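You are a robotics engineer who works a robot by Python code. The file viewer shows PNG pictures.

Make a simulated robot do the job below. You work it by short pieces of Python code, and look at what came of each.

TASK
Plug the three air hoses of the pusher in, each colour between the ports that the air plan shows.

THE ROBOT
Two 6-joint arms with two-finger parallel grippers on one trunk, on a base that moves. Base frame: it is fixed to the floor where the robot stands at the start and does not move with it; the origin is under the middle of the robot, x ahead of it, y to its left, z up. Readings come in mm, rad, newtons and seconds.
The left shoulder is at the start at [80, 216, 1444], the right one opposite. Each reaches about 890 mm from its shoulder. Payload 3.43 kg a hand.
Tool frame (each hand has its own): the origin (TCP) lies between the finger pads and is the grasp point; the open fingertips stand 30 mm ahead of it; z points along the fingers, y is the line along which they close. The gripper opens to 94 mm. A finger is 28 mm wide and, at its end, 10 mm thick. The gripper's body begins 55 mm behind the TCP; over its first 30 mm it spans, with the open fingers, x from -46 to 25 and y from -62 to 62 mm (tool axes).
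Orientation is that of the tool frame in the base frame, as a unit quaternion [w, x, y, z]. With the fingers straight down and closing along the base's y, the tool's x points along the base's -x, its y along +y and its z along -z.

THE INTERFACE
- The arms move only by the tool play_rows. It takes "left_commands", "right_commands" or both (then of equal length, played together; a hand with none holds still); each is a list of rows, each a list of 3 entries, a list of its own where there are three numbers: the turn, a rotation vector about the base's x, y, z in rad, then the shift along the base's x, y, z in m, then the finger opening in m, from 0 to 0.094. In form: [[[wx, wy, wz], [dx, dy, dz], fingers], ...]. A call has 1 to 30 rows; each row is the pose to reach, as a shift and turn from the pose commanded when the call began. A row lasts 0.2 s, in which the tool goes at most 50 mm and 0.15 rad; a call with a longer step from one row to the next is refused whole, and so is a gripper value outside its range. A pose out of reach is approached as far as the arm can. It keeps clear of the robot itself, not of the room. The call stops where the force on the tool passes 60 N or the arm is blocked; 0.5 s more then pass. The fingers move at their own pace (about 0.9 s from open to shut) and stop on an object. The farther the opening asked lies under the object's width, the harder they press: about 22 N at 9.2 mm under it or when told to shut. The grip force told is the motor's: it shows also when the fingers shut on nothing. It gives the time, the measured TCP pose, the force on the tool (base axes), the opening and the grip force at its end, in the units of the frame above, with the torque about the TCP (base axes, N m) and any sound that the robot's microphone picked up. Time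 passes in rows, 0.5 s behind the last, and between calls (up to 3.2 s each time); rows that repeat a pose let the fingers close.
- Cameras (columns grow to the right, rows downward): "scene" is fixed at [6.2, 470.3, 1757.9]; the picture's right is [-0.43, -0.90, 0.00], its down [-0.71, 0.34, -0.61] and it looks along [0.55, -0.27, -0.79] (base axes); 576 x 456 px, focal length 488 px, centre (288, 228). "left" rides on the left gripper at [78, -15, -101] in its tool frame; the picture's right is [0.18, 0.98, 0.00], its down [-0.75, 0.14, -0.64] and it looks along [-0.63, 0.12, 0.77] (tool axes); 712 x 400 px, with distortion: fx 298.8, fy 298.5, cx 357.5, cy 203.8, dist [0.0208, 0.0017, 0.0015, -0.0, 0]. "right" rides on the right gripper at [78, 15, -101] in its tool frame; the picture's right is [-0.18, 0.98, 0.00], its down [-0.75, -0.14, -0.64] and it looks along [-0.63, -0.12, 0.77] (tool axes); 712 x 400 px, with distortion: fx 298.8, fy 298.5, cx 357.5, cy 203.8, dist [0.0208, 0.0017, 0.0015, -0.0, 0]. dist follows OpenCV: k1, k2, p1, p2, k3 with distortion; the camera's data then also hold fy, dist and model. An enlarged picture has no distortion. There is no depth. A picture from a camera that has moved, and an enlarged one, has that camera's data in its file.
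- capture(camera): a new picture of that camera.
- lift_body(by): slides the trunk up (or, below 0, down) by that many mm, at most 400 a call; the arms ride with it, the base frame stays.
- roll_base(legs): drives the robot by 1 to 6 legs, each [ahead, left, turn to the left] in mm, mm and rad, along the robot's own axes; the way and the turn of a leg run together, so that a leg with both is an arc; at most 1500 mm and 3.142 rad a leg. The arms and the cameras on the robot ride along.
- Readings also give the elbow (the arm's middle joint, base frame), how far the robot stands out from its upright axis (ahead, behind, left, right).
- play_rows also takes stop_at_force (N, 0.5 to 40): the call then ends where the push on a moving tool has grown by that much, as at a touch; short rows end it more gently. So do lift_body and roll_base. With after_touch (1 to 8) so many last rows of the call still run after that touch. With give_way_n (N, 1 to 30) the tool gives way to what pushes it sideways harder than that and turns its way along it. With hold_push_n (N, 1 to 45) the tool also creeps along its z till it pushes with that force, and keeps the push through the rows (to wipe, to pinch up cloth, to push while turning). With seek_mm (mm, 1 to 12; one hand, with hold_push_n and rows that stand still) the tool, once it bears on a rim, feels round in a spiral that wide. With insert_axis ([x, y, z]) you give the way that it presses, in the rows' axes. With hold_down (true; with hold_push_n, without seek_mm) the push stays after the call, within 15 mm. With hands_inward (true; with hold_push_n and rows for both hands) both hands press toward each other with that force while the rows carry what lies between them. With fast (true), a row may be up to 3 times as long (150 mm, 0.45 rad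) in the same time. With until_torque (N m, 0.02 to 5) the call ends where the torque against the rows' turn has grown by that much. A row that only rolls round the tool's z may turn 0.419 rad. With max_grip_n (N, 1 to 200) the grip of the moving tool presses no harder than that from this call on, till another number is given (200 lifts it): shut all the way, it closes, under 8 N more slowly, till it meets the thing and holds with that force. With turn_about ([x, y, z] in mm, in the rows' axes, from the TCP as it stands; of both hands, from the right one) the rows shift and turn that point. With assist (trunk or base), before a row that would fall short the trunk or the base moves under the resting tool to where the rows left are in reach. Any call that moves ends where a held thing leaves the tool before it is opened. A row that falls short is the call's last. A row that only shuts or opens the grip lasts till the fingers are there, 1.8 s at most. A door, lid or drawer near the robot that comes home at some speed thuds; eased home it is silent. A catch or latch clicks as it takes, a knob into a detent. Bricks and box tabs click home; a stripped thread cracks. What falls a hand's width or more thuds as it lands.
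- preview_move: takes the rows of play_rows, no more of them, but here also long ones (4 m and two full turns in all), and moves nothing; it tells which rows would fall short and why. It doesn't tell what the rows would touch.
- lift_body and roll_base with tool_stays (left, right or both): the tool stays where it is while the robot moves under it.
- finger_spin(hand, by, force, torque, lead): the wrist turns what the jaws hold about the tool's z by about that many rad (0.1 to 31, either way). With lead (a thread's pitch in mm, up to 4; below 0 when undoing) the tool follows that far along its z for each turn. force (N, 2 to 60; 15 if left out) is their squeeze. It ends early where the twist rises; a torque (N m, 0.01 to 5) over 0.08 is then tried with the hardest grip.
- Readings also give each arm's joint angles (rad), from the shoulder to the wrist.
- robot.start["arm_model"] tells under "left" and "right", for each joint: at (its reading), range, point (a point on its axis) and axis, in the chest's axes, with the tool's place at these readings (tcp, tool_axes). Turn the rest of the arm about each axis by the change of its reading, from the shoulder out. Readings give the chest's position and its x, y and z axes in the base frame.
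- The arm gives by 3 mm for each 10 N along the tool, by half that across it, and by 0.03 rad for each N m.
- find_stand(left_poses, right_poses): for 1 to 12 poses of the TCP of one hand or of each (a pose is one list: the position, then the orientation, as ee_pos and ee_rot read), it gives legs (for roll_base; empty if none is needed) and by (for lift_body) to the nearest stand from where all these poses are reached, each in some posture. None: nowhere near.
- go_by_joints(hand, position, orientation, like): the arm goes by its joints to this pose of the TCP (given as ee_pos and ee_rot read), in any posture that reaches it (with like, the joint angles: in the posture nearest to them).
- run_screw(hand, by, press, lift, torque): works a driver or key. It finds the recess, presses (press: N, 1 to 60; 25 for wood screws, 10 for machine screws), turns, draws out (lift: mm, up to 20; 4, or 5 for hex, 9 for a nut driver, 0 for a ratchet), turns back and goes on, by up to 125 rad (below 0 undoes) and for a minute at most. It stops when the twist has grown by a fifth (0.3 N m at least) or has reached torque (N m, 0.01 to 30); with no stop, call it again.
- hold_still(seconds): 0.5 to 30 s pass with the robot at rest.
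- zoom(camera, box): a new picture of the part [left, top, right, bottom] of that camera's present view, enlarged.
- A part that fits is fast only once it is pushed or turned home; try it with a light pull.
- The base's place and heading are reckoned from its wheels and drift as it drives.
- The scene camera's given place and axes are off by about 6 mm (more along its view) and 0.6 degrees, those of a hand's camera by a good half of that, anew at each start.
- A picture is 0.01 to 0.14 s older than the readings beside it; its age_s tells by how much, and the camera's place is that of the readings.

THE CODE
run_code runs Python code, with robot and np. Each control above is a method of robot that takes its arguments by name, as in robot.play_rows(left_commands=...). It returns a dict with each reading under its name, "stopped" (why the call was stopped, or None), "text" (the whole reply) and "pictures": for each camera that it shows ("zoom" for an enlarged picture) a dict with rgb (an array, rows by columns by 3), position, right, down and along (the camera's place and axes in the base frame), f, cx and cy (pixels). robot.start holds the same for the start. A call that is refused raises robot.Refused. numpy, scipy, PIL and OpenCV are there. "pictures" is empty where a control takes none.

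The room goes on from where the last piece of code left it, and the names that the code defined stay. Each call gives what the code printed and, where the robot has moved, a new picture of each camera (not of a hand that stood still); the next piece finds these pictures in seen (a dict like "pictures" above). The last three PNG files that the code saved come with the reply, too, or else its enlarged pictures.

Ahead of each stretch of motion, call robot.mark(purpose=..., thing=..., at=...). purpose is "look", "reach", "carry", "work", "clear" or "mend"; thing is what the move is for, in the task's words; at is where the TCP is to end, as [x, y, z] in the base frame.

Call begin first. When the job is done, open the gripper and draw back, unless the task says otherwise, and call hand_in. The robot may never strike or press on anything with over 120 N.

Request:
begin()

```text
The code runs in /workdir/runs/start0.
clock: 0.0
left_ee_pos: [449.4, 454.2, 999.5]
left_ee_rot: [0.0, 0.0, 1.0, 0.0]
left_force: [-0.1, -0.5, 0.1]
left_moment: [0.0, 0.0, -0.02]
left_width: 93.9
left_gripper_force: 0.1
left_joint angles: [0.576, 0.278, 0.0, 1.728, 0.0, -2.004, -0.576]
left_elbow: [193.3, 287.4, 1103.5]
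right_ee_pos: [563.4, -394.5, 999.2]
right_ee_rot: [0.001, 0.0, 1.0, 0.0]
right_force: [0.2, 0.1, -0.2]
right_moment: [-0.03, 0.01, 0.03]
right_width: 93.7
right_gripper_force: 0.0
right_joint angles: [0.356, 0.482, 0.0, 1.41, 0.0, -1.892, -0.356]
right_elbow: [270.4, -286.0, 1139.4]
trunk travel left (down, up): [-775.0, 65.0]
robot x, y, heading: [3.3, -0.6, -0.003]
stands out: [611.0, 332.0, 516.0, 457.0]
chest position: [-0.5, -0.1, 1443.2]
chest axes: [[1.0, 0.0, -0.0002], [0.0, 1.0, 0.0], [0.0002, 0.0, 1.0]]
at 0 s; pictures: scene, right, left
```

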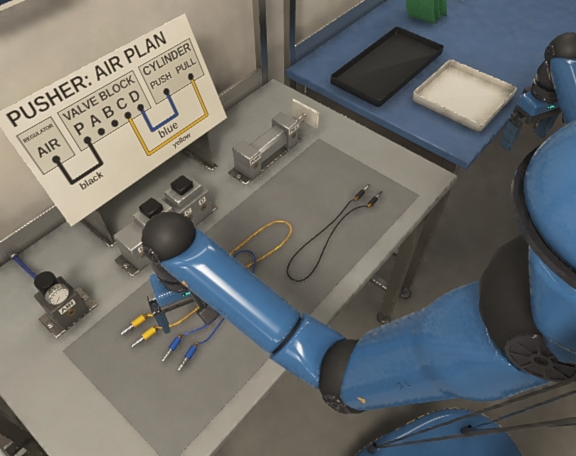

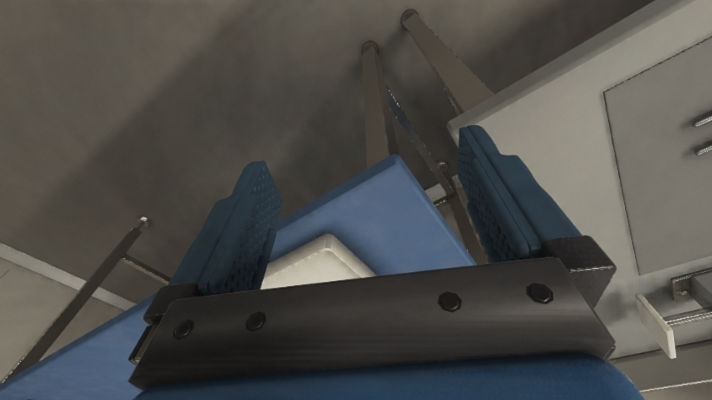

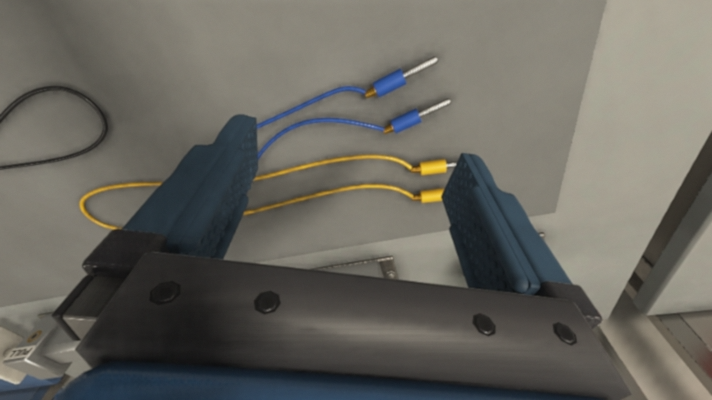

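```python
from PIL import Image
import cv2
print(robot.start.keys())
print(robot.start['arm_model'])
def sv(p,name):
    Image.fromarray(p['rgb']).save(name)
for k,p in robot.start['pictures'].items():
    print(k,{a:b for a,b in p.items() if a!='rgb'})
z=robot.zoom(camera='scene',box=[0,10,240,230]); sv(z['pictures']['zoom'],'a.png')
print({a:b for a,b in z['pictures']['zoom'].items() if a!='rgb'}, z['pictures']['zoom']['rgb'].shape)
z=robot.zoom(camera='scene',box=[100,160,230,290]); sv(z['pictures']['zoom'],'b.png')
z=robot.zoom(camera='scene',box=[220,85,330,195]); sv(z['pictures']['zoom'],'c.png')
```

```text
dict_keys(['stopped', 'text', 'clock', 'left_ee_pos', 'left_ee_rot', 'left_force', 'left_moment', 'left_width', 'left_gripper_force', 'left_joint angles', 'left_elbow', 'right_ee_pos', 'right_ee_rot', 'right_force', 'right_moment', 'right_width', 'right_gripper_force', 'right_joint angles', 'right_elbow', 'trunk travel left (down, up)', 'robot x, y, heading', 'stands out', 'chest position', 'chest axes', 'pictures', 'arm_model'])
{'left': {'at': [0.57613, 0.27698, 0.0, 1.72753, 0.0, -2.00451, -0.57613], 'range': [[-1.8675, 1.8675], [-1.15192, 2.16421], [0.0, 0.0], [0.03491, 2.56563], [-2.86234, 2.86234], [-2.00713, 2.00713], [-3.00197, 3.00197]], 'point': [[79.6, 215.6, 102.1], [79.7, 215.6, 0.2], [104.6, 231.8, -104.3], [192.7, 289.0, -338.2], [283.1, 347.7, -329.1], [447.4, 454.5, -238.3], [447.4, 454.5, -308.3]], 'axis': [[-0.0002, 0.0, 1.0], [0.5448, -0.8386, 0.0001], [0.0, 0.0, 0.0], [0.5448, -0.8386, 0.0001], [-0.7608, -0.4943, -0.4204], [0.5448, -0.8386, 0.0001], [-0.0002, -0.0001, 1.0]], 'slides': [False, False, False, False, False, False, False], 'tcp': [447.4, 454.5, -443.3], 'tool_axes': [[-1.0, 0.0, -0.0002], [0.0, 1.0, 0.0001], [0.0002, 0.0001, -1.0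]]}, 'right': {'at': [0.3564, 0.48223, 0.0, 1.41005, -0.00017, -1.89229, -0.35657], 'range': [[-1.8675, 1.8675], [-1.15192, 2.16421], [0.0, 0.0], [0.03491, 2.56563], [-2.86234, 2.86234], [-2.00713, 2.00713], [-3.00197, 3.00197]], 'point': [[79.6, -215.6, 102.1], [79.7, -215.6, 0.2], [126.9, -233.2, -96.1], [268.0, -285.7, -303.7], [369.3, -323.5, -306.6], [561.3, -395.0, -238.4], [561.3, -395.0, -308.4]], 'axis': [[0.0002, 0.0, -1.0], [-0.349, -0.9371, -0.0001], [0.0, 0.0, 0.0], [-0.349, -0.9371, -0.0001], [0.8891, -0.3311, 0.3162], [-0.349, -0.9371, 0.0], [0.0002, -0.0001, -1.0]], 'slides': [False, False, False, False, False, False, False], 'tcp': [561.3, -395.0, -443.4], 'tool_axes': [[-1.0, 0.0, -0.0002], [0.0, 1.0, -0.0001], [0.0002, -0.0001, -1.0]]}}
scene {'position': array([   6.2,  470.3, 1757.9]), 'right': array([-0.4332, -0.9013,  0.    ]), 'down': array([-0.7114,  0.342 , -0.6139]), 'along': array([ 0.5533, -0.266 , -0.7894]), 'f': 488.1, 'cx': 288.0, 'cy': 228.0, 'age_s': 0.096}
right {'position': array([ 484.9, -380.7, 1100.5]), 'right': array([ 0.1838,  0.9829, -0.002 ]), 'down': array([ 0.7538, -0.1397,  0.6421]), 'along': array([ 0.6309, -0.1195, -0.7666]), 'f': 298.8, 'cx': 357.5, 'cy': 203.8, 'fy': 298.5, 'dist': array([ 0.0208,  0.0017,  0.0015, -0.    ,  0.    ]), 'model': 'radial', 'age_s': 0.083}
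left {'position': array([ 370.8,  440.2, 1101.8]), 'right': array([-1.843e-01,  9.829e-01,  4.000e-04]), 'down': array([0.7537, 0.1411, 0.6418]), 'along': array([ 0.6307,  0.1186, -0.7668]), 'f': 298.8, 'cx': 357.5, 'cy': 203.8, 'fy': 298.5, 'dist': array([ 0.0208,  0.0017,  0.0015, -0.    ,  0.    ]), 'model': 'radial', 'age_s': 0.074}
{'position': array([   6.2,  470.3, 1757.9]), 'right': array([-0.4332, -0.9013,  0.    ]), 'down': array([-0.7114,  0.342 , -0.6139]), 'along': array([ 0.5533, -0.266 , -0.7894]), 'f': 1011.6, 'cx': 596.9, 'cy': 451.9, 'age_s': 0.096} (456, 576, 3)
at 0 s; pictures: a.png, b.png, c.png
```

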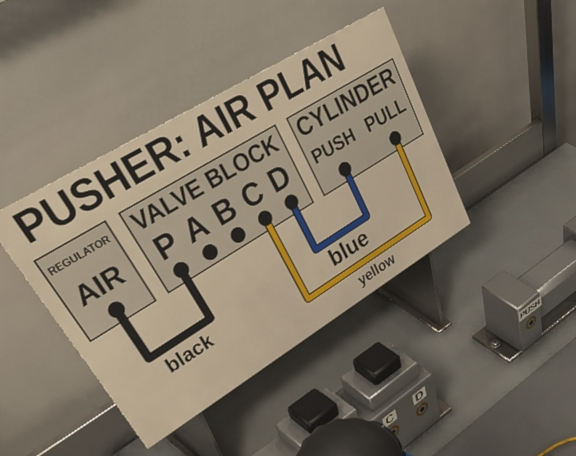

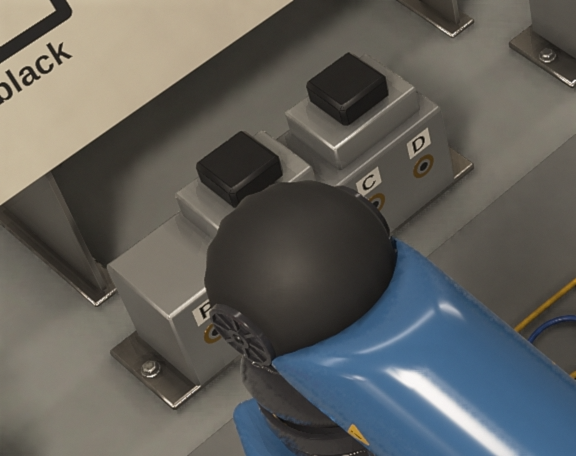

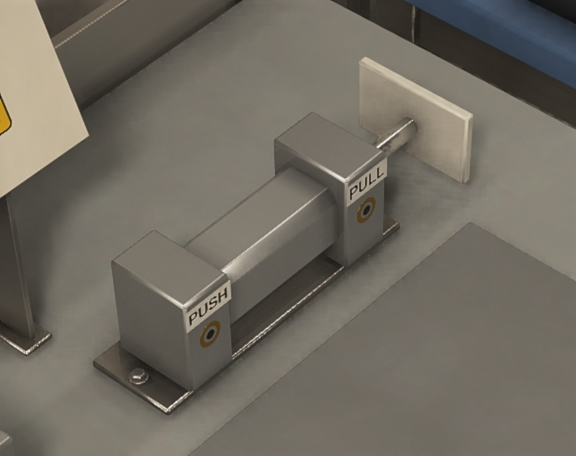

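```python
Z={}
def zm(cam,box,name):
    z=robot.zoom(camera=cam,box=box)['pictures']['zoom']; sv(z,name); Z[name]=z; return z
zm('scene',[0,240,120,350],'a.png')
zm('scene',[110,280,230,390],'b.png')
zm('scene',[270,170,400,290],'c.png')
```

```text
at 0 s; pictures: a.png, b.png, c.png
```

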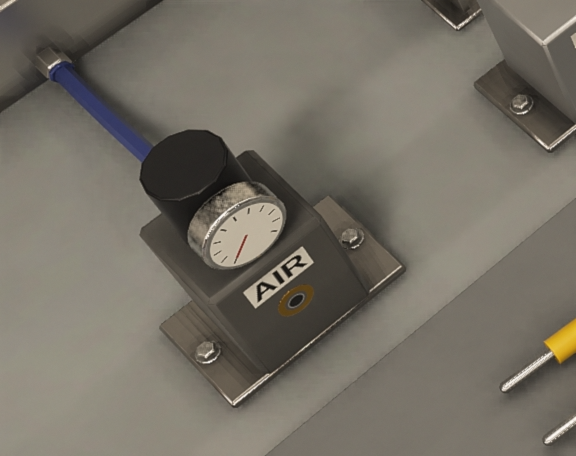

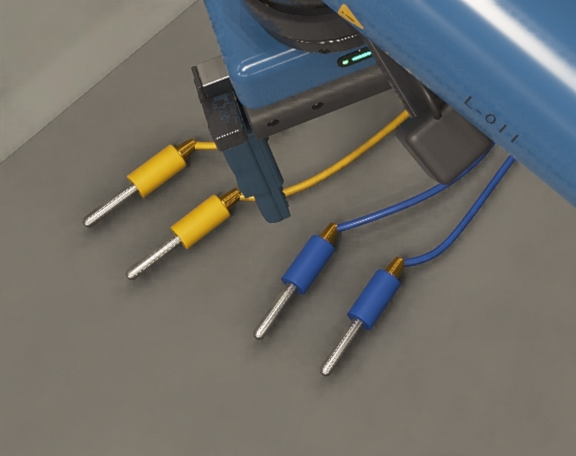

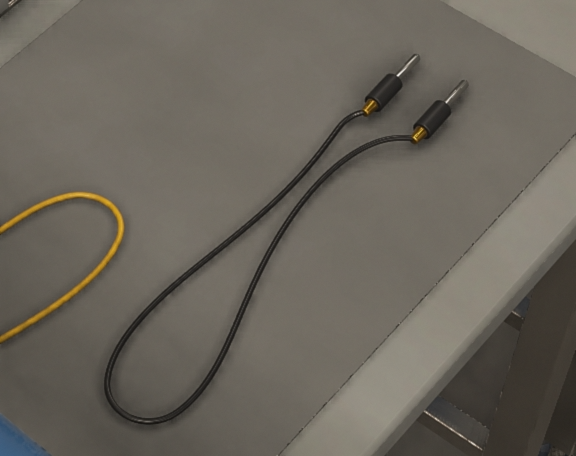

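```python
zm('left',[330,40,470,150],'d.png')
zm('left',[380,130,500,220],'e.png')
zm('right',[592,60,712,200],'f.png')
```

```text
at 0 s; pictures: d.png, e.png, f.png
```

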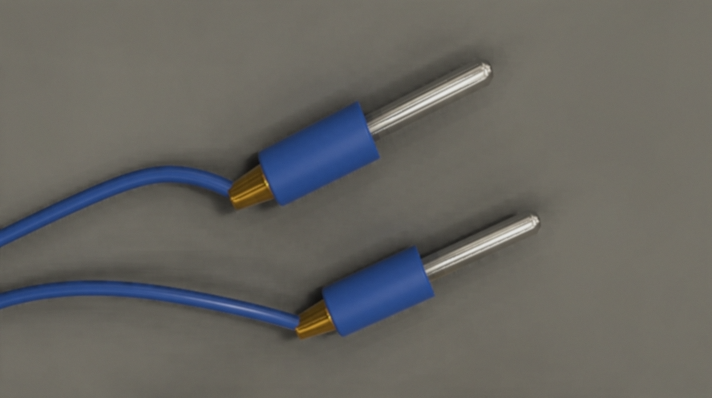

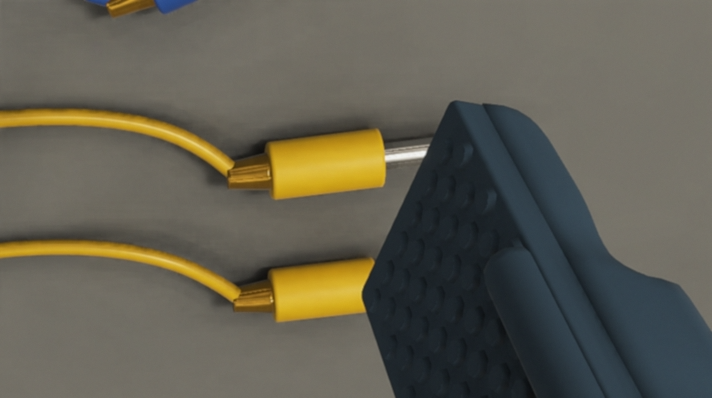

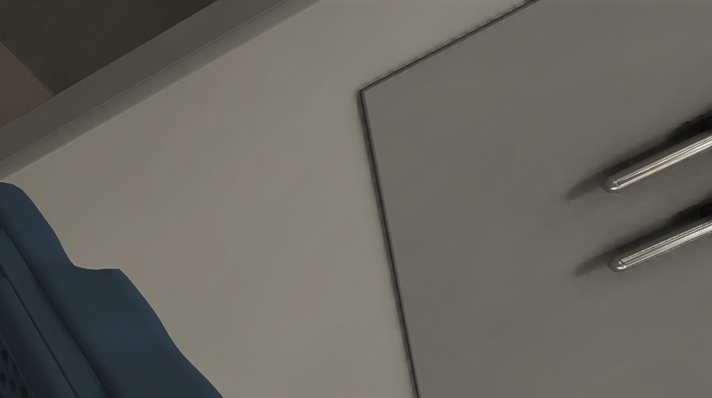

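```python
def ray(p,u,v):
    if 'dist' in p and p.get('dist') is not None:
        K=np.array([[p['f'],0,p['cx']],[0,p.get('fy',p['f']),p['cy']],[0,0,1]])
        x,y=cv2.undistortPoints(np.array([[[u,v]]],float),K,np.array(p['dist'],float))[0,0]
    else:
        x=(u-p['cx'])/p['f']; y=(v-p['cy'])/p.get('fy',p['f'])
    d=x*np.array(p['right'])+y*np.array(p['down'])+np.array(p['along'])
    return np.array(p['position'],float), d/np.linalg.norm(d)
def tri(*obs):
    A=np.zeros((3,3));b=np.zeros(3);rs=[]
    for p,u,v in obs:
        o,d=ray(p,u,v);M=np.eye(3)-np.outer(d,d);A+=M;b+=M@o;rs.append((o,d))
    X=np.linalg.solve(A,b)
    return X,[round(float(np.linalg.norm(np.cross(X-o,d))),1) for o,d in rs]
def onz(p,u,v,z):
    o,d=ray(p,u,v);return o+d*(z-o[2])/d[2]
def proj(p,X):
    d=np.array(X,float)-p['position']
    x=d@p['right']/(d@p['along']);y=d@p['down']/(d@p['along'])
    if p.get('dist') is not None:
        k1,k2,p1,p2,k3=p['dist'];r2=x*x+y*y;s=1+k1*r2+k2*r2*r2
        x,y=x*s+2*p1*x*y+p2*(r2+2*x*x),y*s+p1*(r2+2*y*y)+2*p2*x*y
    return np.array([p['cx']+p['f']*x,p['cy']+p.get('fy',p['f'])*y])
np.set_printoptions(precision=1,suppress=True)
b,d,e,f,c=[Z[k+'.png'] for k in 'bdefc']
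print({k:v for k,v in d.items() if k!='rgb'})
print('blue near tip',tri((b,325,373),(d,491,68)))
print('blue far tip',tri((b,258,337),(d,538,219)))
print('blue near sl front',tri((b,360,319),(d,369,130)))
print('blue far sl front',tri((b,294,282),(d,425,272)))
print('blue near back',tri((b,401,260),(d,232,198)))
print('blue far back',tri((b,335,226),(d,297,328)))
print('y near back',tri((b,239,193),(e,229,178)))
print('y far back',tri((b,193,143),(e,234,302)))
print('black tip 1',tri((c,416,56),(f,612,266)), tri((c,416,56),(f,605,186)))
print('black tip 2',tri((c,464,82),(f,605,186)))
```

```text
{'position': array([ 370.8,  440.2, 1101.8]), 'right': array([-0.2,  1. ,  0. ]), 'down': array([0.8, 0.1, 0.6]), 'along': array([ 0.6,  0.1, -0.8]), 'f': 1084.9, 'cx': 202.3, 'cy': 592.8, 'age_s': 0.074}
blue near tip (array([414.9, 504.5, 870.9]), [3.3, 3.3])
blue far tip (array([441.4, 525.1, 875.1]), [1.5, 1.5])
blue near sl front (array([428. , 482.1, 880.7]), [3.4, 3.4])
blue far sl front (array([451.9, 501.5, 889.8]), [0.9, 0.9])
blue near back (array([441.4, 456.7, 892.8]), [4.1, 4.1])
blue far back (array([460.7, 475.7, 907.4]), [0.7, 0.7])
y near back (array([503.8, 511.2, 888.1]), [1.9, 1.9])
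y far back (array([544.4, 525.3, 875.9]), [3.7, 3.7])
black tip 1 (array([692. , -88.1, 838.7]), [3.6, 3.6]) (array([680.8, -88.2, 830.7]), [10.1, 10.1])
black tip 2 (array([ 658.8, -104.9,  838. ]), [4.0, 4.0])
at 0 s; pictures: none, as the robot has not moved
```

```python
zm('scene',[380,150,470,225],'a1.png')
zm('right',[620,250,712,380],'a2.png')
zm('left',[0,280,120,400],'a3.png')
```

```text
at 0 s; pictures: a1.png, a2.png, a3.png
```

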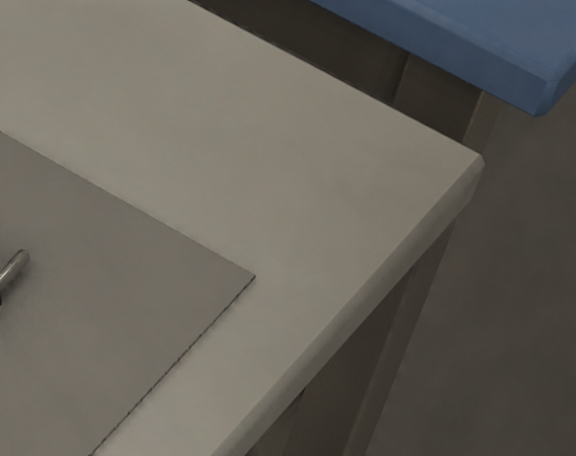

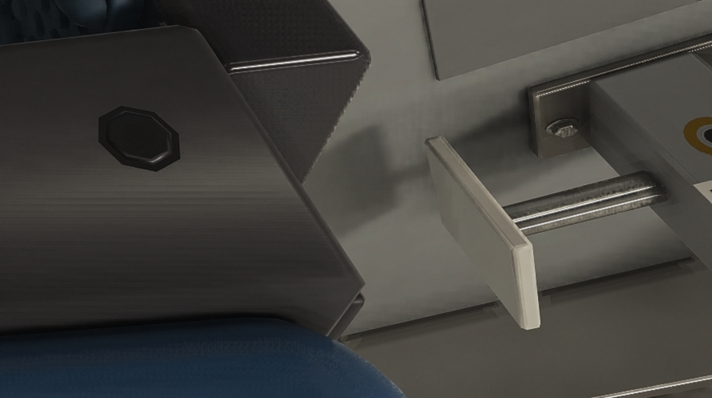

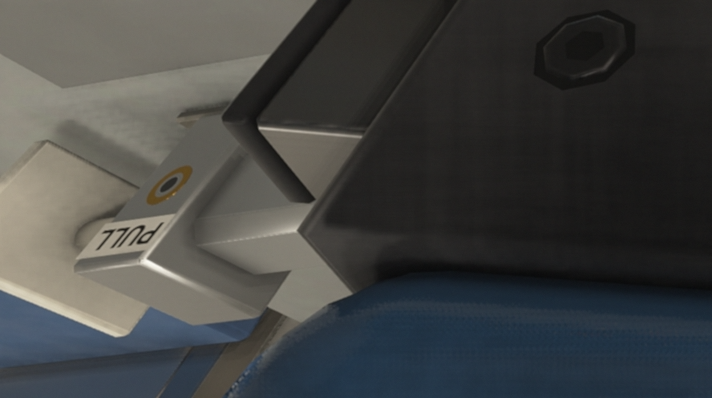

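```python
cy=zm('scene',[220,85,330,195],'cy.png')
vb=zm('scene',[100,160,230,290],'vb.png')
rg=zm('scene',[0,240,120,350],'rg.png')
a1,a2,a3=Z['a1.png'],Z['a2.png'],Z['a3.png']
print('mat corner near right',tri((a1,255,276),(f,360,91)))
print('mat corner far right',tri((cy,470,223),(a2,438,80),(a3,63,87)))
print(tri((a2,438,80),(a3,63,87)),tri((cy,470,223),(a3,63,87)),tri((cy,470,223),(a2,438,80)))
print('PULL',tri((cy,366,209),(a3,169,185),(a2,714,135)),tri((a3,169,185),(a2,714,135)))
S=robot.start['pictures']['scene'];L=robot.start['pictures']['left']
print('mat corner far left',tri((S,63,351),(L,555,212)))
```

```text
mat corner near right (array([ 612.1, -189.2,  832.1]), [6.0, 6.0])
mat corner far right (array([912.6, -51.2, 827.1]), [9.8, 3.0, 8.6])
(array([918.4, -44.9, 825.1]), [0.9, 0.9]) (array([929.2, -64.4, 813.2]), [7.6, 7.6]) (array([902.6, -56.4, 834.5]), [1.5, 1.5])
PULL (array([911. ,  28.3, 869.7]), [9.4, 8.7, 2.0]) (array([915.8,  35.2, 867.9]), [0.2, 0.2])
mat corner far left (array([551.6, 696.1, 852.9]), [3.9, 3.9])
at 0 s; pictures: cy.png, vb.png, rg.png
```

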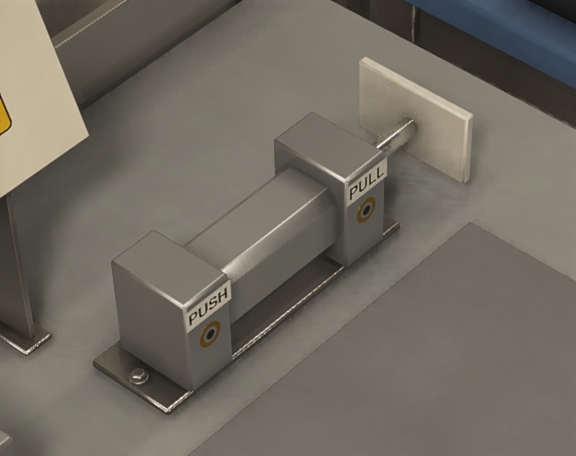

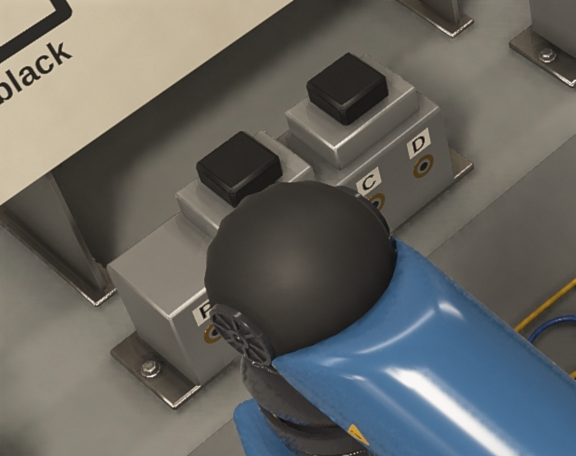

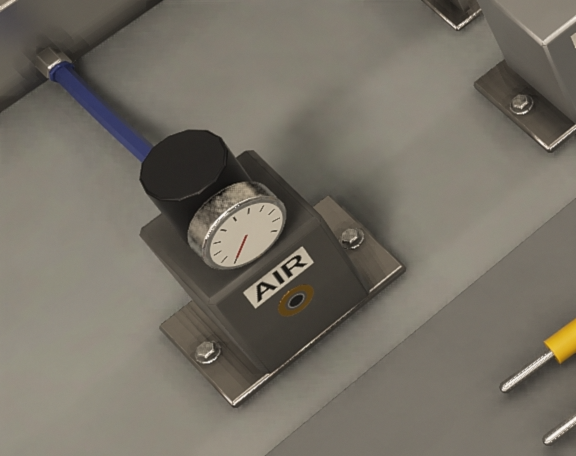

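```python
zt=826
for n,(p,u,v,z) in dict(
 mat_nr=(a1,255,276,zt),mat_fr=(cy,470,223,zt),mat_fl=(S,63,351,zt),
 tab_nr=(a1,483,159,zt),tab_near2=(S,205,455,zt),
 cylbase_l=(cy,168,412,zt),cylbase_r=(cy,400,226,zt),cylbase_lb=(cy,94,365,zt),
 push_base_l=(cy,191,388,zt+4),push_base_r=(cy,231,356,zt+4),
 vbbase_l=(vb,175,408,zt),vbbase_r=(vb,474,167,zt),vbbase_lb=(vb,110,352,zt),vb_l=(vb,198,385,zt+4),
 rgbase_l=(rg,234,406,zt),rgbase_r=(rg,406,269,zt),rgbase_lb=(rg,160,329,zt),
 PUSH=(cy,210,333,868),PULL=(cy,366,209,868),D=(vb,423,166,868),C=(vb,376,202,868),P=(vb,213,333,868),AIR=(rg,296,300,868),
 bl1tip=(b,325,373,zt+5),bl1f=(b,360,319,zt+8),bl1b=(b,401,260,zt+8),
 bl2tip=(b,258,337,zt+5),bl2f=(b,294,282,zt+8),bl2b=(b,335,226,zt+8),
 y1tip=(b,130,276,zt+5),y1b=(b,239,193,zt+8),y2tip=(b,86,223,zt+5),y2b=(b,193,143,zt+8),
 k1tip=(c,416,56,zt+5),k1b=(c,365,112,zt+8),k2tip=(c,464,82,zt+5),k2b=(c,414,140,zt+8),
 kloop=(c,130,418,zt),yloop=(c,110,205,zt)
).items(): print(n,onz(p,u,v,z))
print('left cam')
for n,(p,u,v,z) in dict(bl1tip=(d,491,68,zt+5),bl1f=(d,369,130,zt+8),bl1sb=(d,267,180,zt+8),bl1b=(d,232,198,zt+8),bl2tip=(d,538,219,zt+5),bl2f=(d,425,272,zt+8),bl2sb=(d,330,312,zt+8),bl2b=(d,297,328,zt+8),
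 s1=(d,359,102,zt+8),s2=(d,380,157,zt+8),st1=(d,420,96,zt+8),st2=(d,428,112,zt+8),
 y1f=(e,384,157,zt+8),y1sb=(e,270,170,zt+8),y1b=(e,229,178,zt+8),y2sb=(e,272,296,zt+8),y2b=(e,234,302,zt+8),matfl=(L,555,212,zt)).items(): print(n,onz(p,u,v,z))
```

```text
mat_nr [ 608.9 -191.9  826. ]
mat_fr [908.8 -60.3 826. ]
mat_fl [572.5 702.9 826. ]
tab_nr [ 622.3 -320.5  826. ]
tab_near2 [262.9 510.5 826. ]
cylbase_l [836.  192.3 826. ]
cylbase_r [926.7 -16.  826. ]
cylbase_lb [894.4 219.2 826. ]
push_base_l [845.2 172.5 830. ]
push_base_r [860.1 138.4 830. ]
vbbase_l [686.5 530.  826. ]
vbbase_r [793.3 285.9 826. ]
vbbase_lb [747.5 557.3 826. ]
vb_l [694.3 511.9 830. ]
rgbase_l [607.5 710.  826. ]
rgbase_r [647.7 616.3 826. ]
rgbase_lb [667.3 736.8 826. ]
PUSH [848.9 155.8 868. ]
PULL [909.5  18.6 868. ]
D [773.7 325.2 868. ]
C [757.5 364.3 868. ]
P [700.3 491.4 868. ]
AIR [624.9 662.2 868. ]
bl1tip [430.6 503.7 831. ]
bl1f [447.6 480.2 834. ]
bl1b [467.9 452.5 834. ]
bl2tip [461.5 527.1 831. ]
bl2f [479.6 503.1 834. ]
bl2b [499.2 475.9 834. ]
y1tip [518.8 574.4 831. ]
y1b [537.1 513.6 834. ]
y2tip [555.9 586.9 831. ]
y2b [574.3 526.7 834. ]
k1tip [693.2 -91.3 831. ]
k1b [662.4 -32.6 834. ]
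k2tip [ 658.8 -107.9  831. ]
k2b [627.5 -49.1 834. ]
kloop [521.5 209.1 826. ]
yloop [670.5 150.5 826. ]
left cam
bl1tip [425.4 518.6 831. ]
bl1f [443.1 494.1 834. ]
bl1sb [459.  472.9 834. ]
bl1b [464.9 465.4 834. ]
bl2tip [456.9 542.8 831. ]
bl2f [474.4 518.2 834. ]
bl2sb [489.6 497.  834. ]
bl2b [495.7 489.5 834. ]
s1 [437.5 490.  834. ]
s2 [448.6 498.5 834. ]
st1 [433.6 503.6 834. ]
st2 [436.6 506.6 834. ]
y1f [522.1 563.7 834. ]
y1sb [530.7 538.1 834. ]
y1b [534.7 529.1 834. ]
y2sb [567.8 550.9 834. ]
y2b [571.5 541.8 834. ]
matfl [565.8 722.1 826. ]
at 0 s; pictures: none, as the robot has not moved
```

```python
zm('scene',[330,300,576,456],'b1.png')
zm('scene',[400,30,576,200],'b2.png')
zm('scene',[210,200,310,290],'b3.png')
R=robot.start['pictures']['right']
print('blue table corner',tri((S,466,162),(R,396,156)))
print('white tray corner',tri((S,480,126),(R,328,235)))
for z in (200,300,400): print(z,[onz(S,u,v,z) for u,v in [(358,452),(400,418),(450,408),(500,425),(519,452)]])
```

```text
blue table corner (array([ 651.4, -371.5,  830. ]), [0.4, 0.4])
white tray corner (array([ 718.3, -458.5,  868.2]), [2.6, 2.6])
200 [array([245.7, 123.7, 200. ]), array([274.3, -44.3, 200. ]), array([ 231.9, -203. ,  200. ]), array([ 123.4, -309.9,  200. ]), array([  37.9, -308.7,  200. ])]
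300 [array([230.4, 145.9, 300. ]), array([257.1, -11.3, 300. ]), array([ 217.4, -159.8,  300. ]), array([ 115.9, -259.8,  300. ]), array([  35.9, -258.7,  300. ])]
400 [array([215. , 168.2, 400. ]), array([239.9,  21.8, 400. ]), array([ 202.9, -116.6,  400. ]), array([ 108.3, -209.8,  400. ]), array([  33.8, -208.7,  400. ])]
at 0 s; pictures: b1.png, b2.png, b3.png
```

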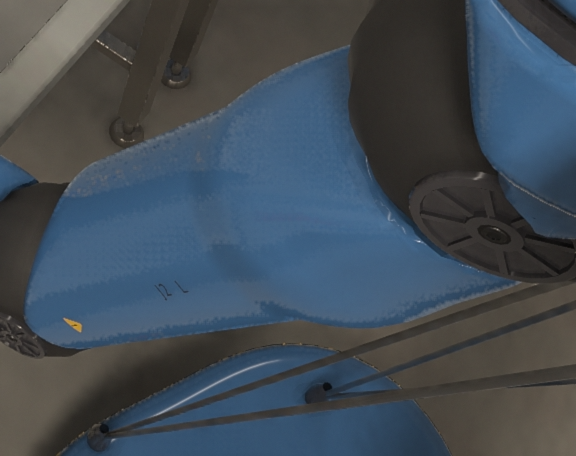

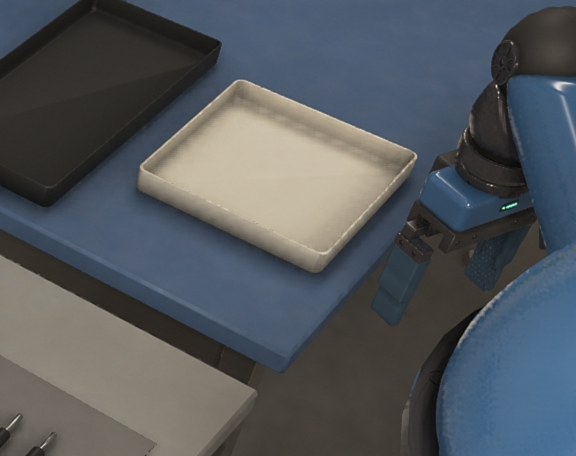

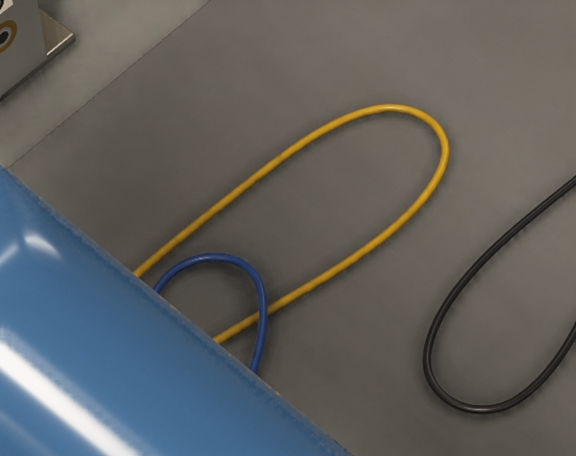

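```python
from scipy.spatial.transform import Rotation as Rot, Slerp
from scipy.optimize import least_squares
def q2R(q): return Rot.from_quat([q[1],q[2],q[3],q[0]]).as_matrix()
def R2q(R):
    q=Rot.from_matrix(R).as_quat(); return [float(q[3]),float(q[0]),float(q[1]),float(q[2])]
UP=np.array([0,0,1.])
def dirv(psi): return np.array([np.cos(np.radians(psi)),np.sin(np.radians(psi)),0])
def toolR(psi,th):
    d=dirv(psi);t=np.radians(th)
    z=np.sin(t)*d-np.cos(t)*UP;x=-np.cos(t)*d-np.sin(t)*UP
    return np.c_[x,np.cross(z,x),z]
AM=robot.start['arm_model']['left']
def fk(q):
    R=np.eye(3);t=np.zeros(3);el=None
    for i in range(7):
        if i==2: continue
        a=np.array(AM['axis'][i]);p=np.array(AM['point'][i])
        if i==3: el=R@p+t
        Ri=Rot.from_rotvec(a/np.linalg.norm(a)*(q[i]-AM['at'][i])).as_matrix()
        t=R@(p-Ri@p)+t;R=R@Ri
    return R@np.array(AM['tcp'])+t,R@np.array(AM['tool_axes']).T,el
def ik(P,Rw,base,q0=None):
    bx,by,bh,cz=base;Rb=Rot.from_euler('z',bh).as_matrix()
    Pc=Rb.T@(np.array(P)-[bx,by,cz]);Rc=Rb.T@Rw
    q0=np.array(AM['at']) if q0 is None else q0
    def f(x):
        q=np.insert(x,2,0);p,R,_=fk(q);return np.r_[p-Pc,200*Rot.from_matrix(R@Rc.T).as_rotvec()]
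    r=least_squares(f,np.delete(q0,2));q=np.insert(r.x,2,0)
    return q,np.linalg.norm(r.fun),Rb@fk(q)[2]+[bx,by,cz]
PSI=23.6;nv=dirv(PSI);lv=dirv(PSI+90)
def al(P): return np.array([P@nv,P@lv,P[2]])
def W(a,l,z): return a*nv+l*lv+z*UP
np.set_printoptions(precision=2,suppress=True)
base=(142,-51,-0.26,1343)
for n,P,psi in [('AIR',W(832,372,893),PSI),('P',W(832,183,893),PSI),('C',W(832,42,893),PSI),('D',W(832,0,893),PSI),('PUSH',W(832,-184,893),PSI),('PULL',W(832,-334,893),PSI),
   ('bl1',[455,478,858],126),('bl1up',[455,478,920],126),('y1',[528,545,858],107),('y2',[565,558,858],107),('y2up',[565,558,920],107),('k1',[675,-45,858],-62),('k2',[640,-60,858],-62),('k2up',[640,-60,920],-62),('mid',W(700,0,940),60)]:
    q,err,el=ik(P,toolR(psi,10),base);print(n,q,round(err,1),el.round())
print(ik([486,501,858],toolR(126,10),(3,0,0,1443)),ik([486,501,920],toolR(126,10),(3,0,0,1443)))
# heights
def vert(p,ub,vb_,zb,ut,vt):
    B=onz(p,ub,vb_,zb);o,d=ray(p,ut,vt);t=((B-o)[:2]@d[:2])/(d[:2]@d[:2]);return o+t*d
print('block top',vert(vb,198,385,830,170,318),'cyl top',vert(cy,191,388,830,183,307),'reg top',vert(rg,262,372,830,215,303))
def ona(p,u,v,a):
    o,d=ray(p,u,v);return o+d*(a-o@nv)/(d@nv)
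print(al(onz(vb,198,385,830)),al(onz(cy,191,388,830)),al(onz(rg,262,372,830)))
for a in (850,860,870): print(a,'button front top',al(ona(vb,345,108,a)),'gauge top',al(ona(rg,225,200,a)))
for n,(p,u,v) in dict(PUSH=(cy,210,333),PULL=(cy,366,209),D=(vb,423,166),C=(vb,376,202),P=(vb,213,333),AIR=(rg,296,300)).items(): print(n,al(ona(p,u,v,842)))
zm('left',[170,100,290,270],'f1.png');zm('left',[430,140,570,300],'f2.png')
```

```text
AIR [ 1.3   0.81  0.    0.8   0.1  -1.47 -0.63] 0.0 [ 420.  385. 1119.]
P [ 1.    0.49  0.    1.37  0.06 -1.69 -0.32] 0.0 [ 424.  274. 1041.]
C [ 0.73  0.41  0.    1.49  0.01 -1.73 -0.05] 0.0 [ 434.  217. 1026.]
D [ 0.64  0.41  0.    1.5  -0.01 -1.73  0.03] 0.0 [ 440.  203. 1026.]
PUSH [ 0.29  0.52  0.    1.31 -0.07 -1.67  0.37] 0.0 [ 487.  142. 1048.]
PULL [ 0.05  0.79  0.    0.84 -0.1  -1.49  0.62] 0.0 [ 551.   79. 1114.]
bl1 [ 1.26  0.07  0.    1.86 -0.17 -1.86  1.15] 0.0 [308. 188. 984.]
bl1up [ 1.26  0.12  0.    2.   -0.18 -2.05  1.11] 0.0 [319. 205. 988.]
y1 [ 1.22  0.3   0.    1.55 -0.14 -1.74  0.88] 0.0 [ 357.  253. 1008.]
y2 [ 1.17  0.39  0.    1.41 -0.14 -1.7   0.93] 0.0 [ 381.  273. 1023.]
y2up [ 1.17  0.43  0.    1.55 -0.15 -1.88  0.9 ] 0.0 [ 388.  282. 1029.]
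k1 [-0.11  0.18  0.    1.72  0.12 -1.76 -0.68] 0.0 [367. 100. 993.]
k2 [-0.18  0.11  0.    1.81  0.11 -1.78 -0.61] 0.0 [342. 105. 987.]
k2up [-0.18  0.16  0.    1.95  0.11 -1.96 -0.59] 0.0 [360.  96. 991.]
mid [ 0.57  0.14  0.    2.05 -0.13 -2.05  0.67] 0.0 [356. 163. 989.]
(array([ 0.54,  0.43,  0.  ,  1.04, -0.17, -1.49,  1.67]), np.float64(4.3333692439442977e-13), array([ 239.71,  310.57, 1128.56])) (array([ 0.54,  0.4 ,  0.  ,  1.28, -0.18, -1.69,  1.63]), np.float64(5.4247222902464214e-12), array([ 233.34,  306.71, 1124.33]))
block top [694.36 511.13 904.17] cyl top [845.47 173.15 900.48] reg top [618.69 690.49 898.5 ]
[841.18 191.14 830.  ] [ 843.61 -180.31  830.  ] [843.58 387.96 830.  ]
850 button front top [850.    29.59 953.33] gauge top [850.   354.45 946.92]
860 button front top [860.    23.51 941.07] gauge top [860.   353.32 934.56]
870 button front top [870.    17.43 928.81] gauge top [870.   352.19 922.2 ]
PUSH [ 842.   -198.81  865.61]
PULL [ 842.   -348.47  866.44]
D [842.   -13.62 864.17]
C [842.    29.27 865.15]
P [842.   168.46 863.12]
AIR [842.   356.15 862.1 ]
at 0 s; pictures: f1.png, f2.png
```

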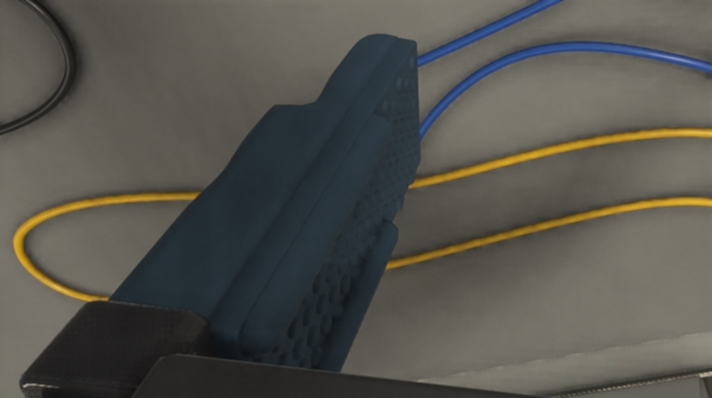

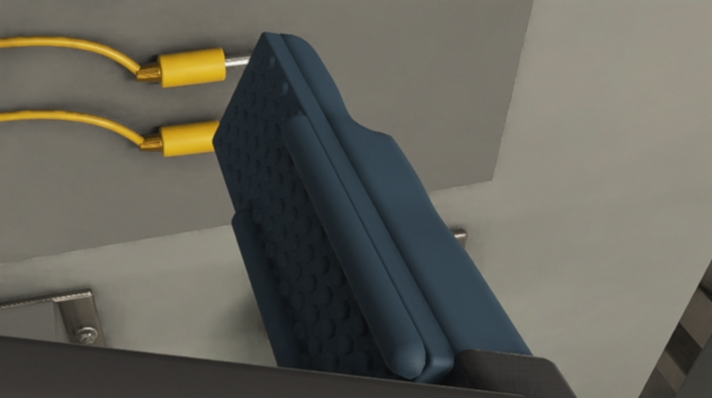

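```python
ST=dict(robot.start)
def upd(r):
    for k,v in r.items():
        if k not in('pictures',): ST[k]=v
    return r
def cur(): return np.array(ST['left_ee_pos'],float),q2R(ST['left_ee_rot'])
def show(r):
    print('stopped',r.get('stopped'),'| pos',np.array(r['left_ee_pos']),'al',al(np.array(r['left_ee_pos'])),'F',r['left_force'],'M',r['left_moment'],'w',r['left_width'],'g',r['left_gripper_force'],'q',r['left_joint angles'],'chest',r['chest position'])
P0,R0=cur()
def tool_of(p,u,v,P,R,y):
    o,d=ray(p,u,v);o=R.T@(o-P);d=R.T@d;return o+d*(y-o[1])/d[1]
print([tool_of(Z['f2.png'],u,v,P0,R0,47) for u,v in[(263,33),(213,142),(232,215),(290,118)]],[tool_of(Z['f1.png'],u,v,P0,R0,-47) for u,v in[(416,41),(420,165)]])
CMD=[P0.copy(),R0.copy(),94.]
from scipy.interpolate import PchipInterpolator
def path(wps,n=None,vmax=34.,wmax=0.125,start=None):
    """wps: list of (P,R,width); smooth path, eased at both ends; returns absolute poses"""
    s0=start or CMD
    pts=[(np.array(s0[0],float),s0[1],s0[2])]+[(np.array(p,float),R,w) for p,R,w in wps]
    cost=[max(np.linalg.norm(b[0]-a[0])/vmax,Rot.from_matrix(b[1]@a[1].T).magnitude()/wmax,0.3) for a,b in zip(pts,pts[1:])]
    s=np.r_[0,np.cumsum(cost)]
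    if n is None: n=int(np.ceil(s[-1]))+3
    P=np.array([p[0] for p in pts])
    fP=PchipInterpolator(s,P) if len(pts)>2 else (lambda t:P[0]+(P[1]-P[0])*t/s[-1])
    sl=Slerp(s,Rot.from_matrix([p[1] for p in pts]))
    v=np.minimum(np.minimum(np.arange(1,n+1),np.arange(n,0,-1))/3.,1);tt=np.minimum(np.cumsum(v)/v.sum()*s[-1],s[-1])
    return [(fP(t),sl(t).as_matrix(),float(np.interp(t,s,[p[2] for p in pts]))) for t in tt]
def rows_of(poses,ref=None):
    ref=ref or CMD
    return [[[float(x) for x in Rot.from_matrix(R@ref[1].T).as_rotvec()],[float(x) for x in (P-ref[0])/1000],w/1000] for P,R,w in poses]
def play(poses,**kw):
    r=upd(robot.play_rows(left_commands=rows_of(poses),**kw))
    if r['stopped'] is None and not any(k in kw for k in('hold_push_n','give_way_n')): CMD[:]=[np.array(poses[-1][0]),poses[-1][1],poses[-1][2]]
    else:
        P,R=cur();CMD[:]=[P,R,poses[-1][2]]
    show(r);return r
TH=12
def grasp_pose(F,psi,zmat,back=17.5,clr=1.0):
    R=toolR(psi,TH);tip=np.array([F[0],F[1],zmat+clr+14*np.sin(np.radians(TH))])-back*dirv(psi)
    return tip-30*R[:,2],R
G,RG=grasp_pose([474.4,518.2],126,827)
H=G-45*RG[:,2]
ps=path([(H,RG,30.)]);print(len(ps),G,H)
pv=robot.preview_move(left_commands=rows_of(ps));print(pv['text'])
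```

```text
[array([17.23, 47.  , 20.  ]), array([-9.03, 47.  , 19.54]), array([-10.91,  47.  ,  -0.41]), array([13.82, 47.  , -2.11])] [array([ 16.87, -47.  ,  21.26]), array([-11.12, -47.  ,  21.4 ])]
21 [488.35 499.   860.26] [493.85 491.43 904.27]
every row is in reach
at 0 s; pictures: scene
```

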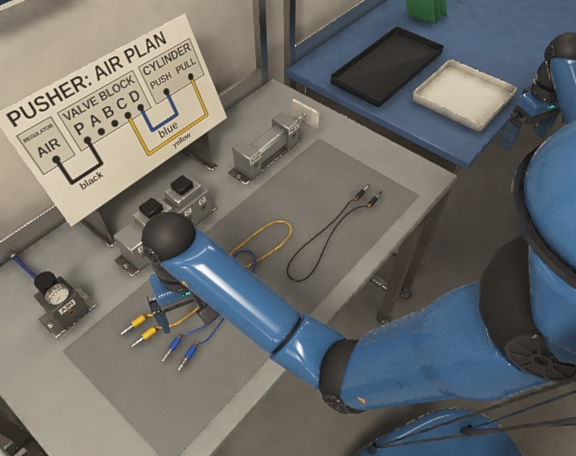

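```python
robot.mark(purpose='reach',thing='blue hose, first plug',at=[float(x) for x in G])
r=play(ps)
print(r['text'])
L1=robot.capture(camera='left')['pictures']['left']
h1=zm('left',[270,60,450,240],'h1.png')
```

```text
stopped None | pos [492.4 491.9 903.8] al [648.15 253.63 903.8 ] F [-0.2, 1.0, 0.0] M [0.01, 0.05, 0.0] w 30.2 g 0.0 q [0.506, 0.414, 0.0, 1.206, -0.208, -1.642, 1.681] chest [-0.3, -0.1, 1443.2]
clock: 4.7
left_ee_pos: [492.4, 491.9, 903.8]
left_ee_rot: [-0.047, 0.887, -0.451, -0.093]
left_force: [-0.2, 1.0, 0.0]
left_moment: [0.01, 0.05, 0.0]
left_width: 30.2
left_gripper_force: 0.0
left_joint angles: [0.506, 0.414, 0.0, 1.206, -0.208, -1.642, 1.681]
left_elbow: [235.7, 301.2, 1126.3]
right_ee_pos: [563.7, -394.4, 998.8]
right_ee_rot: [0.001, 0.0, 1.0, 0.0]
right_force: [-0.3, 0.0, 0.4]
right_moment: [-0.03, -0.01, 0.0]
right_width: 93.7
right_gripper_force: 0.2
right_joint angles: [0.356, 0.483, 0.0, 1.408, 0.0, -1.892, -0.356]
right_elbow: [270.4, -286.0, 1139.4]
left joints allow a turn about the tool's z of: [4.538, -1.222]
trunk travel left (down, up): [-775.0, 65.0]
robot x, y, heading: [3.3, -0.6, -0.003]
stands out: [611.0, 332.0, 531.0, 457.0]
chest position: [-0.3, -0.1, 1443.2]
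chest axes: [[1.0, 0.0, -0.0004], [0.0, 1.0, 0.0], [0.0004, 0.0, 1.0]]
at 5 s; pictures: scene, left, h1.png
```

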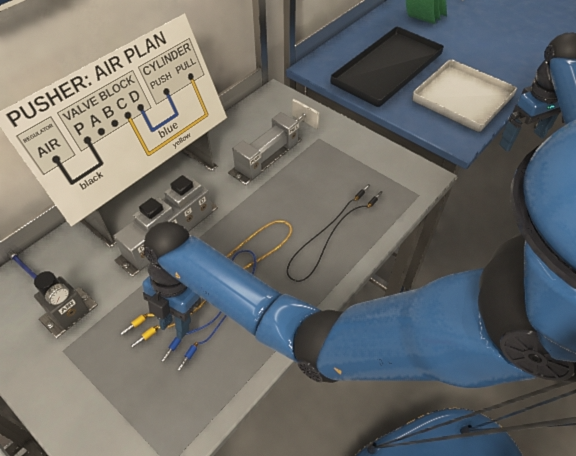

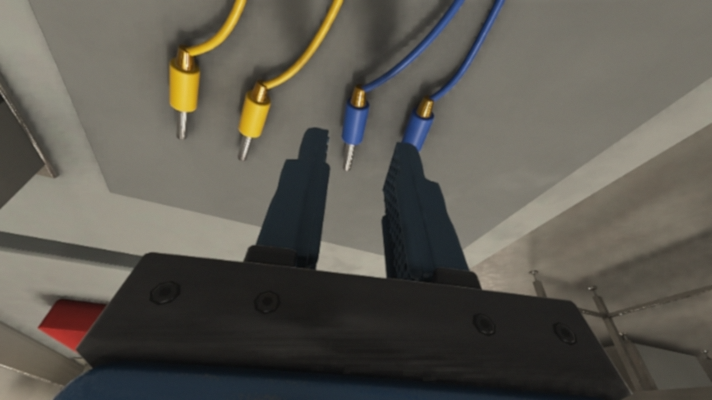

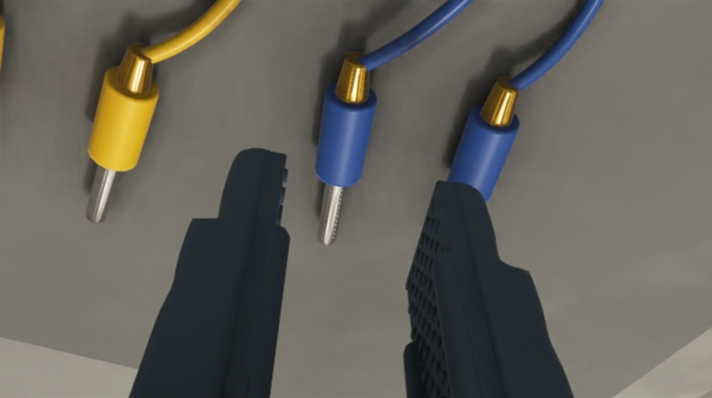

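```python
h2=zm('left',[320,75,390,180],'h2.png')
print('tip',tri((d,538,219),(h1,327,241)))
print('cone end',tri((d,297,328),(h1,354,58)))
print('sleeve rear',tri((d,330,312),(h1,350,99)))
print('sleeve front',tri((d,425,272),(h1,339,175)))
print('bl1 cone end',tri((d,232,198),(h1,506,81)), 'rear',tri((d,267,180),(h1,495,119)))
print('y1 cone end',tri((e,229,178),(h1,139,47)), 'rear',tri((e,270,170),(h1,131,83)),'front',tri((e,384,157),(h1,112,158)))
print('mat corner',tri((L,555,212),(L1,109,191)))
h3=zm('left',[150,30,290,170],'h3.png')
```

```text
tip (array([456.38, 541.5 , 830.43]), [1.5, 1.5])
cone end (array([497.7 , 489.52, 828.93]), [0.9, 0.9])
sleeve rear (array([490.65, 497.06, 831.2 ]), [0.5, 0.5])
sleeve front (array([474.63, 517.61, 832.01]), [1.2, 1.2])
bl1 cone end (array([466.25, 464.62, 829.25]), [1.3, 1.3]) rear (array([459.66, 472.34, 831.24]), [0.9, 0.9])
y1 cone end (array([537.34, 529.64, 828.14]), [1.5, 1.5]) rear (array([533.07, 539.11, 829.02]), [0.9, 0.9]) front (array([523.54, 564.54, 830.35]), [0.9, 0.9])
mat corner (array([569.95, 728.19, 819.39]), [0.6, 0.6])
at 5 s; pictures: h2.png, h3.png
```

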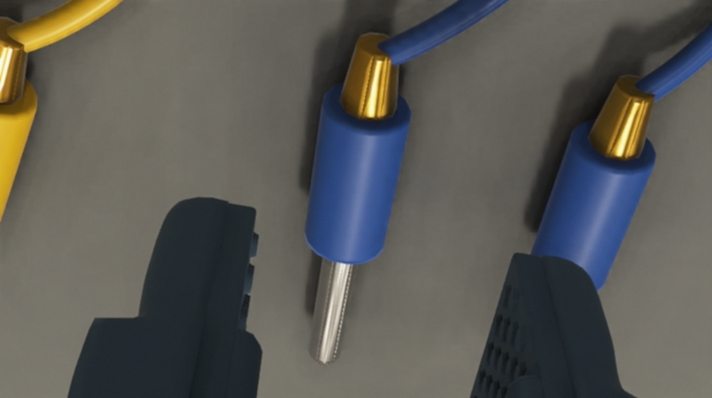

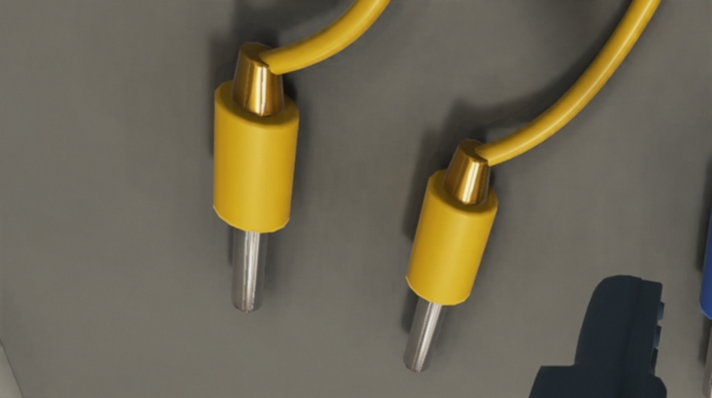

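```python
P1,R1=cur()
def tool_cam(p,P,R,shift=(0,0,0)):
    c=dict(p);c['position']=R.T@(p['position']-P)-np.array(shift)
    for k in('right','down','along'): c[k]=R.T@p[k]
    return c
print(tool_cam(h2,P1,R1)['position'],tool_cam(Z['f1.png'],P0,R0)['position'])
w0,w1=93.9/2,30.2/2
print('L rear',tri((tool_cam(Z['f1.png'],P0,R0,(0,-w0,0)),416,41),(tool_cam(h2,P1,R1,(0,-w1,0)),256,208)))
print('R rear',tri((tool_cam(Z['f2.png'],P0,R0,(0,w0,0)),263,33),(tool_cam(h2,P1,R1,(0,w1,0)),514,254)))
print('R front',tri((tool_cam(Z['f2.png'],P0,R0,(0,w0,0)),213,142),(tool_cam(h1,P1,R1,(0,w1,0)),406,287)))
for n,X in dict(tip=[456.4,541.5,830.4],front=[474.6,517.6,831.5],rear=[490.6,497.1,831.2]).items(): print(n,R1.T@(np.array(X)-P1))
for n,(u,v) in dict(tip=(324,355),front=(345,238),rear=(368,108),cone=(373,42)).items():
    X=onz(h2,u,v,831);print(n,X,R1.T@(X-P1))
```

```text
[  78.2   -13.51 -101.41] [  78.6  -14.  -102.3]
L rear (array([16.54, -0.2 , 21.81]), [0.1, 0.1])
R rear (array([16.22,  1.03, 21.96]), [0.0, 0.0])
R front (array([-10.59,   0.9 ,  20.93]), [0.5, 0.5])
tip [-44.75  -0.17  84.5 ]
front [-15.6   -0.8   77.21]
rear [ 9.89 -1.65 72.11]
tip [457.23 539.18 831.  ] [-42.57   0.52  83.43]
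front [474.97 516.12 831.  ] [-14.11  -0.22  77.4 ]
rear [490.86 495.55 831.  ] [11.31 -0.94 72.02]
cone [498.4  487.37 831.  ] [22.12 -2.22 69.73]
at 5 s; pictures: none, as the robot has not moved
```

```python
TIPC=np.array([2.9,0.4,21.4])   # fingertip centre as the hand camera sees it
def sync():
    P,R=cur();CMD[0]=P;CMD[1]=R
def gpose(F,psi,z,back=17.5):
    R=toolR(psi,TH);P=np.array([F[0],F[1],0])-back*dirv(psi)-R@TIPC;P[2]=z;return P,R
sync()
G,RG=gpose([474.8,516.8],127.5,863)
print(G)
r=play(path([(G,RG,26.)],n=5))
G2=G.copy();G2[2]=843
r=play([(G+(G2-G)*k/10,RG,26.) for k in range(1,11)],stop_at_force=2.5)
print(r['text'])
h1=zm('left',[270,100,450,280],'h1.png')
```

```text
[486.75 501.88 863.  ]
stopped None | pos [486.5 502.5 862.3] al [646.99 265.7  862.3 ] F [0.2, -0.2, -0.8] M [-0.04, -0.01, 0.01] w 25.7 g 0.0 q [0.529, 0.447, 0.0, 1.021, -0.208, -1.499, 1.712] chest [-0.4, 0.0, 1443.2]
stopped stopped in row 7 (left hand): the force on the tool changed by as much as was asked; the commanded pose now lies on the row's line, as far along as the tool got | pos [487.4 502.5 854.2] al [647.81 265.34 854.2 ] F [-0.5, -0.4, 0.5] M [0.03, 0.02, 0.0] w 25.7 g 0.1 q [0.529, 0.452, 0.0, 0.984, -0.209, -1.47, 1.719] chest [-0.7, -0.3, 1443.2]
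clock: 8.0
left_ee_pos: [487.4, 502.5, 854.2]
left_ee_rot: [-0.045, 0.891, -0.441, -0.095]
left_force: [-0.5, -0.4, 0.5]
left_moment: [0.03, 0.02, 0.0]
left_width: 25.7
left_gripper_force: 0.1
left_joint angles: [0.529, 0.452, 0.0, 0.984, -0.209, -1.47, 1.719]
left_elbow: [244.6, 310.1, 1135.7]
right_ee_pos: [563.5, -394.5, 998.8]
right_ee_rot: [0.001, 0.0, 1.0, 0.0]
right_force: [0.2, 0.7, -0.4]
right_moment: [0.04, 0.02, 0.01]
right_width: 93.7
right_gripper_force: 0.1
right_joint angles: [0.356, 0.483, 0.0, 1.408, 0.0, -1.892, -0.356]
right_elbow: [270.4, -286.0, 1139.4]
left joints allow a turn about the tool's z of: [4.712, -1.222]
trunk travel left (down, up): [-775.0, 65.0]
robot x, y, heading: [3.3, -0.6, -0.003]
stands out: [611.0, 332.0, 542.0, 457.0]
chest position: [-0.7, -0.3, 1443.2]
chest axes: [[1.0, 0.0001, -0.0001], [-0.0001, 1.0, 0.0001], [0.0001, -0.0001, 1.0]]
stopped in row 7 (left hand): the force on the tool changed by as much as was asked; the commanded pose now lies on the row's line, as far along as the tool got
at 8 s; pictures: scene, left, h1.png
```

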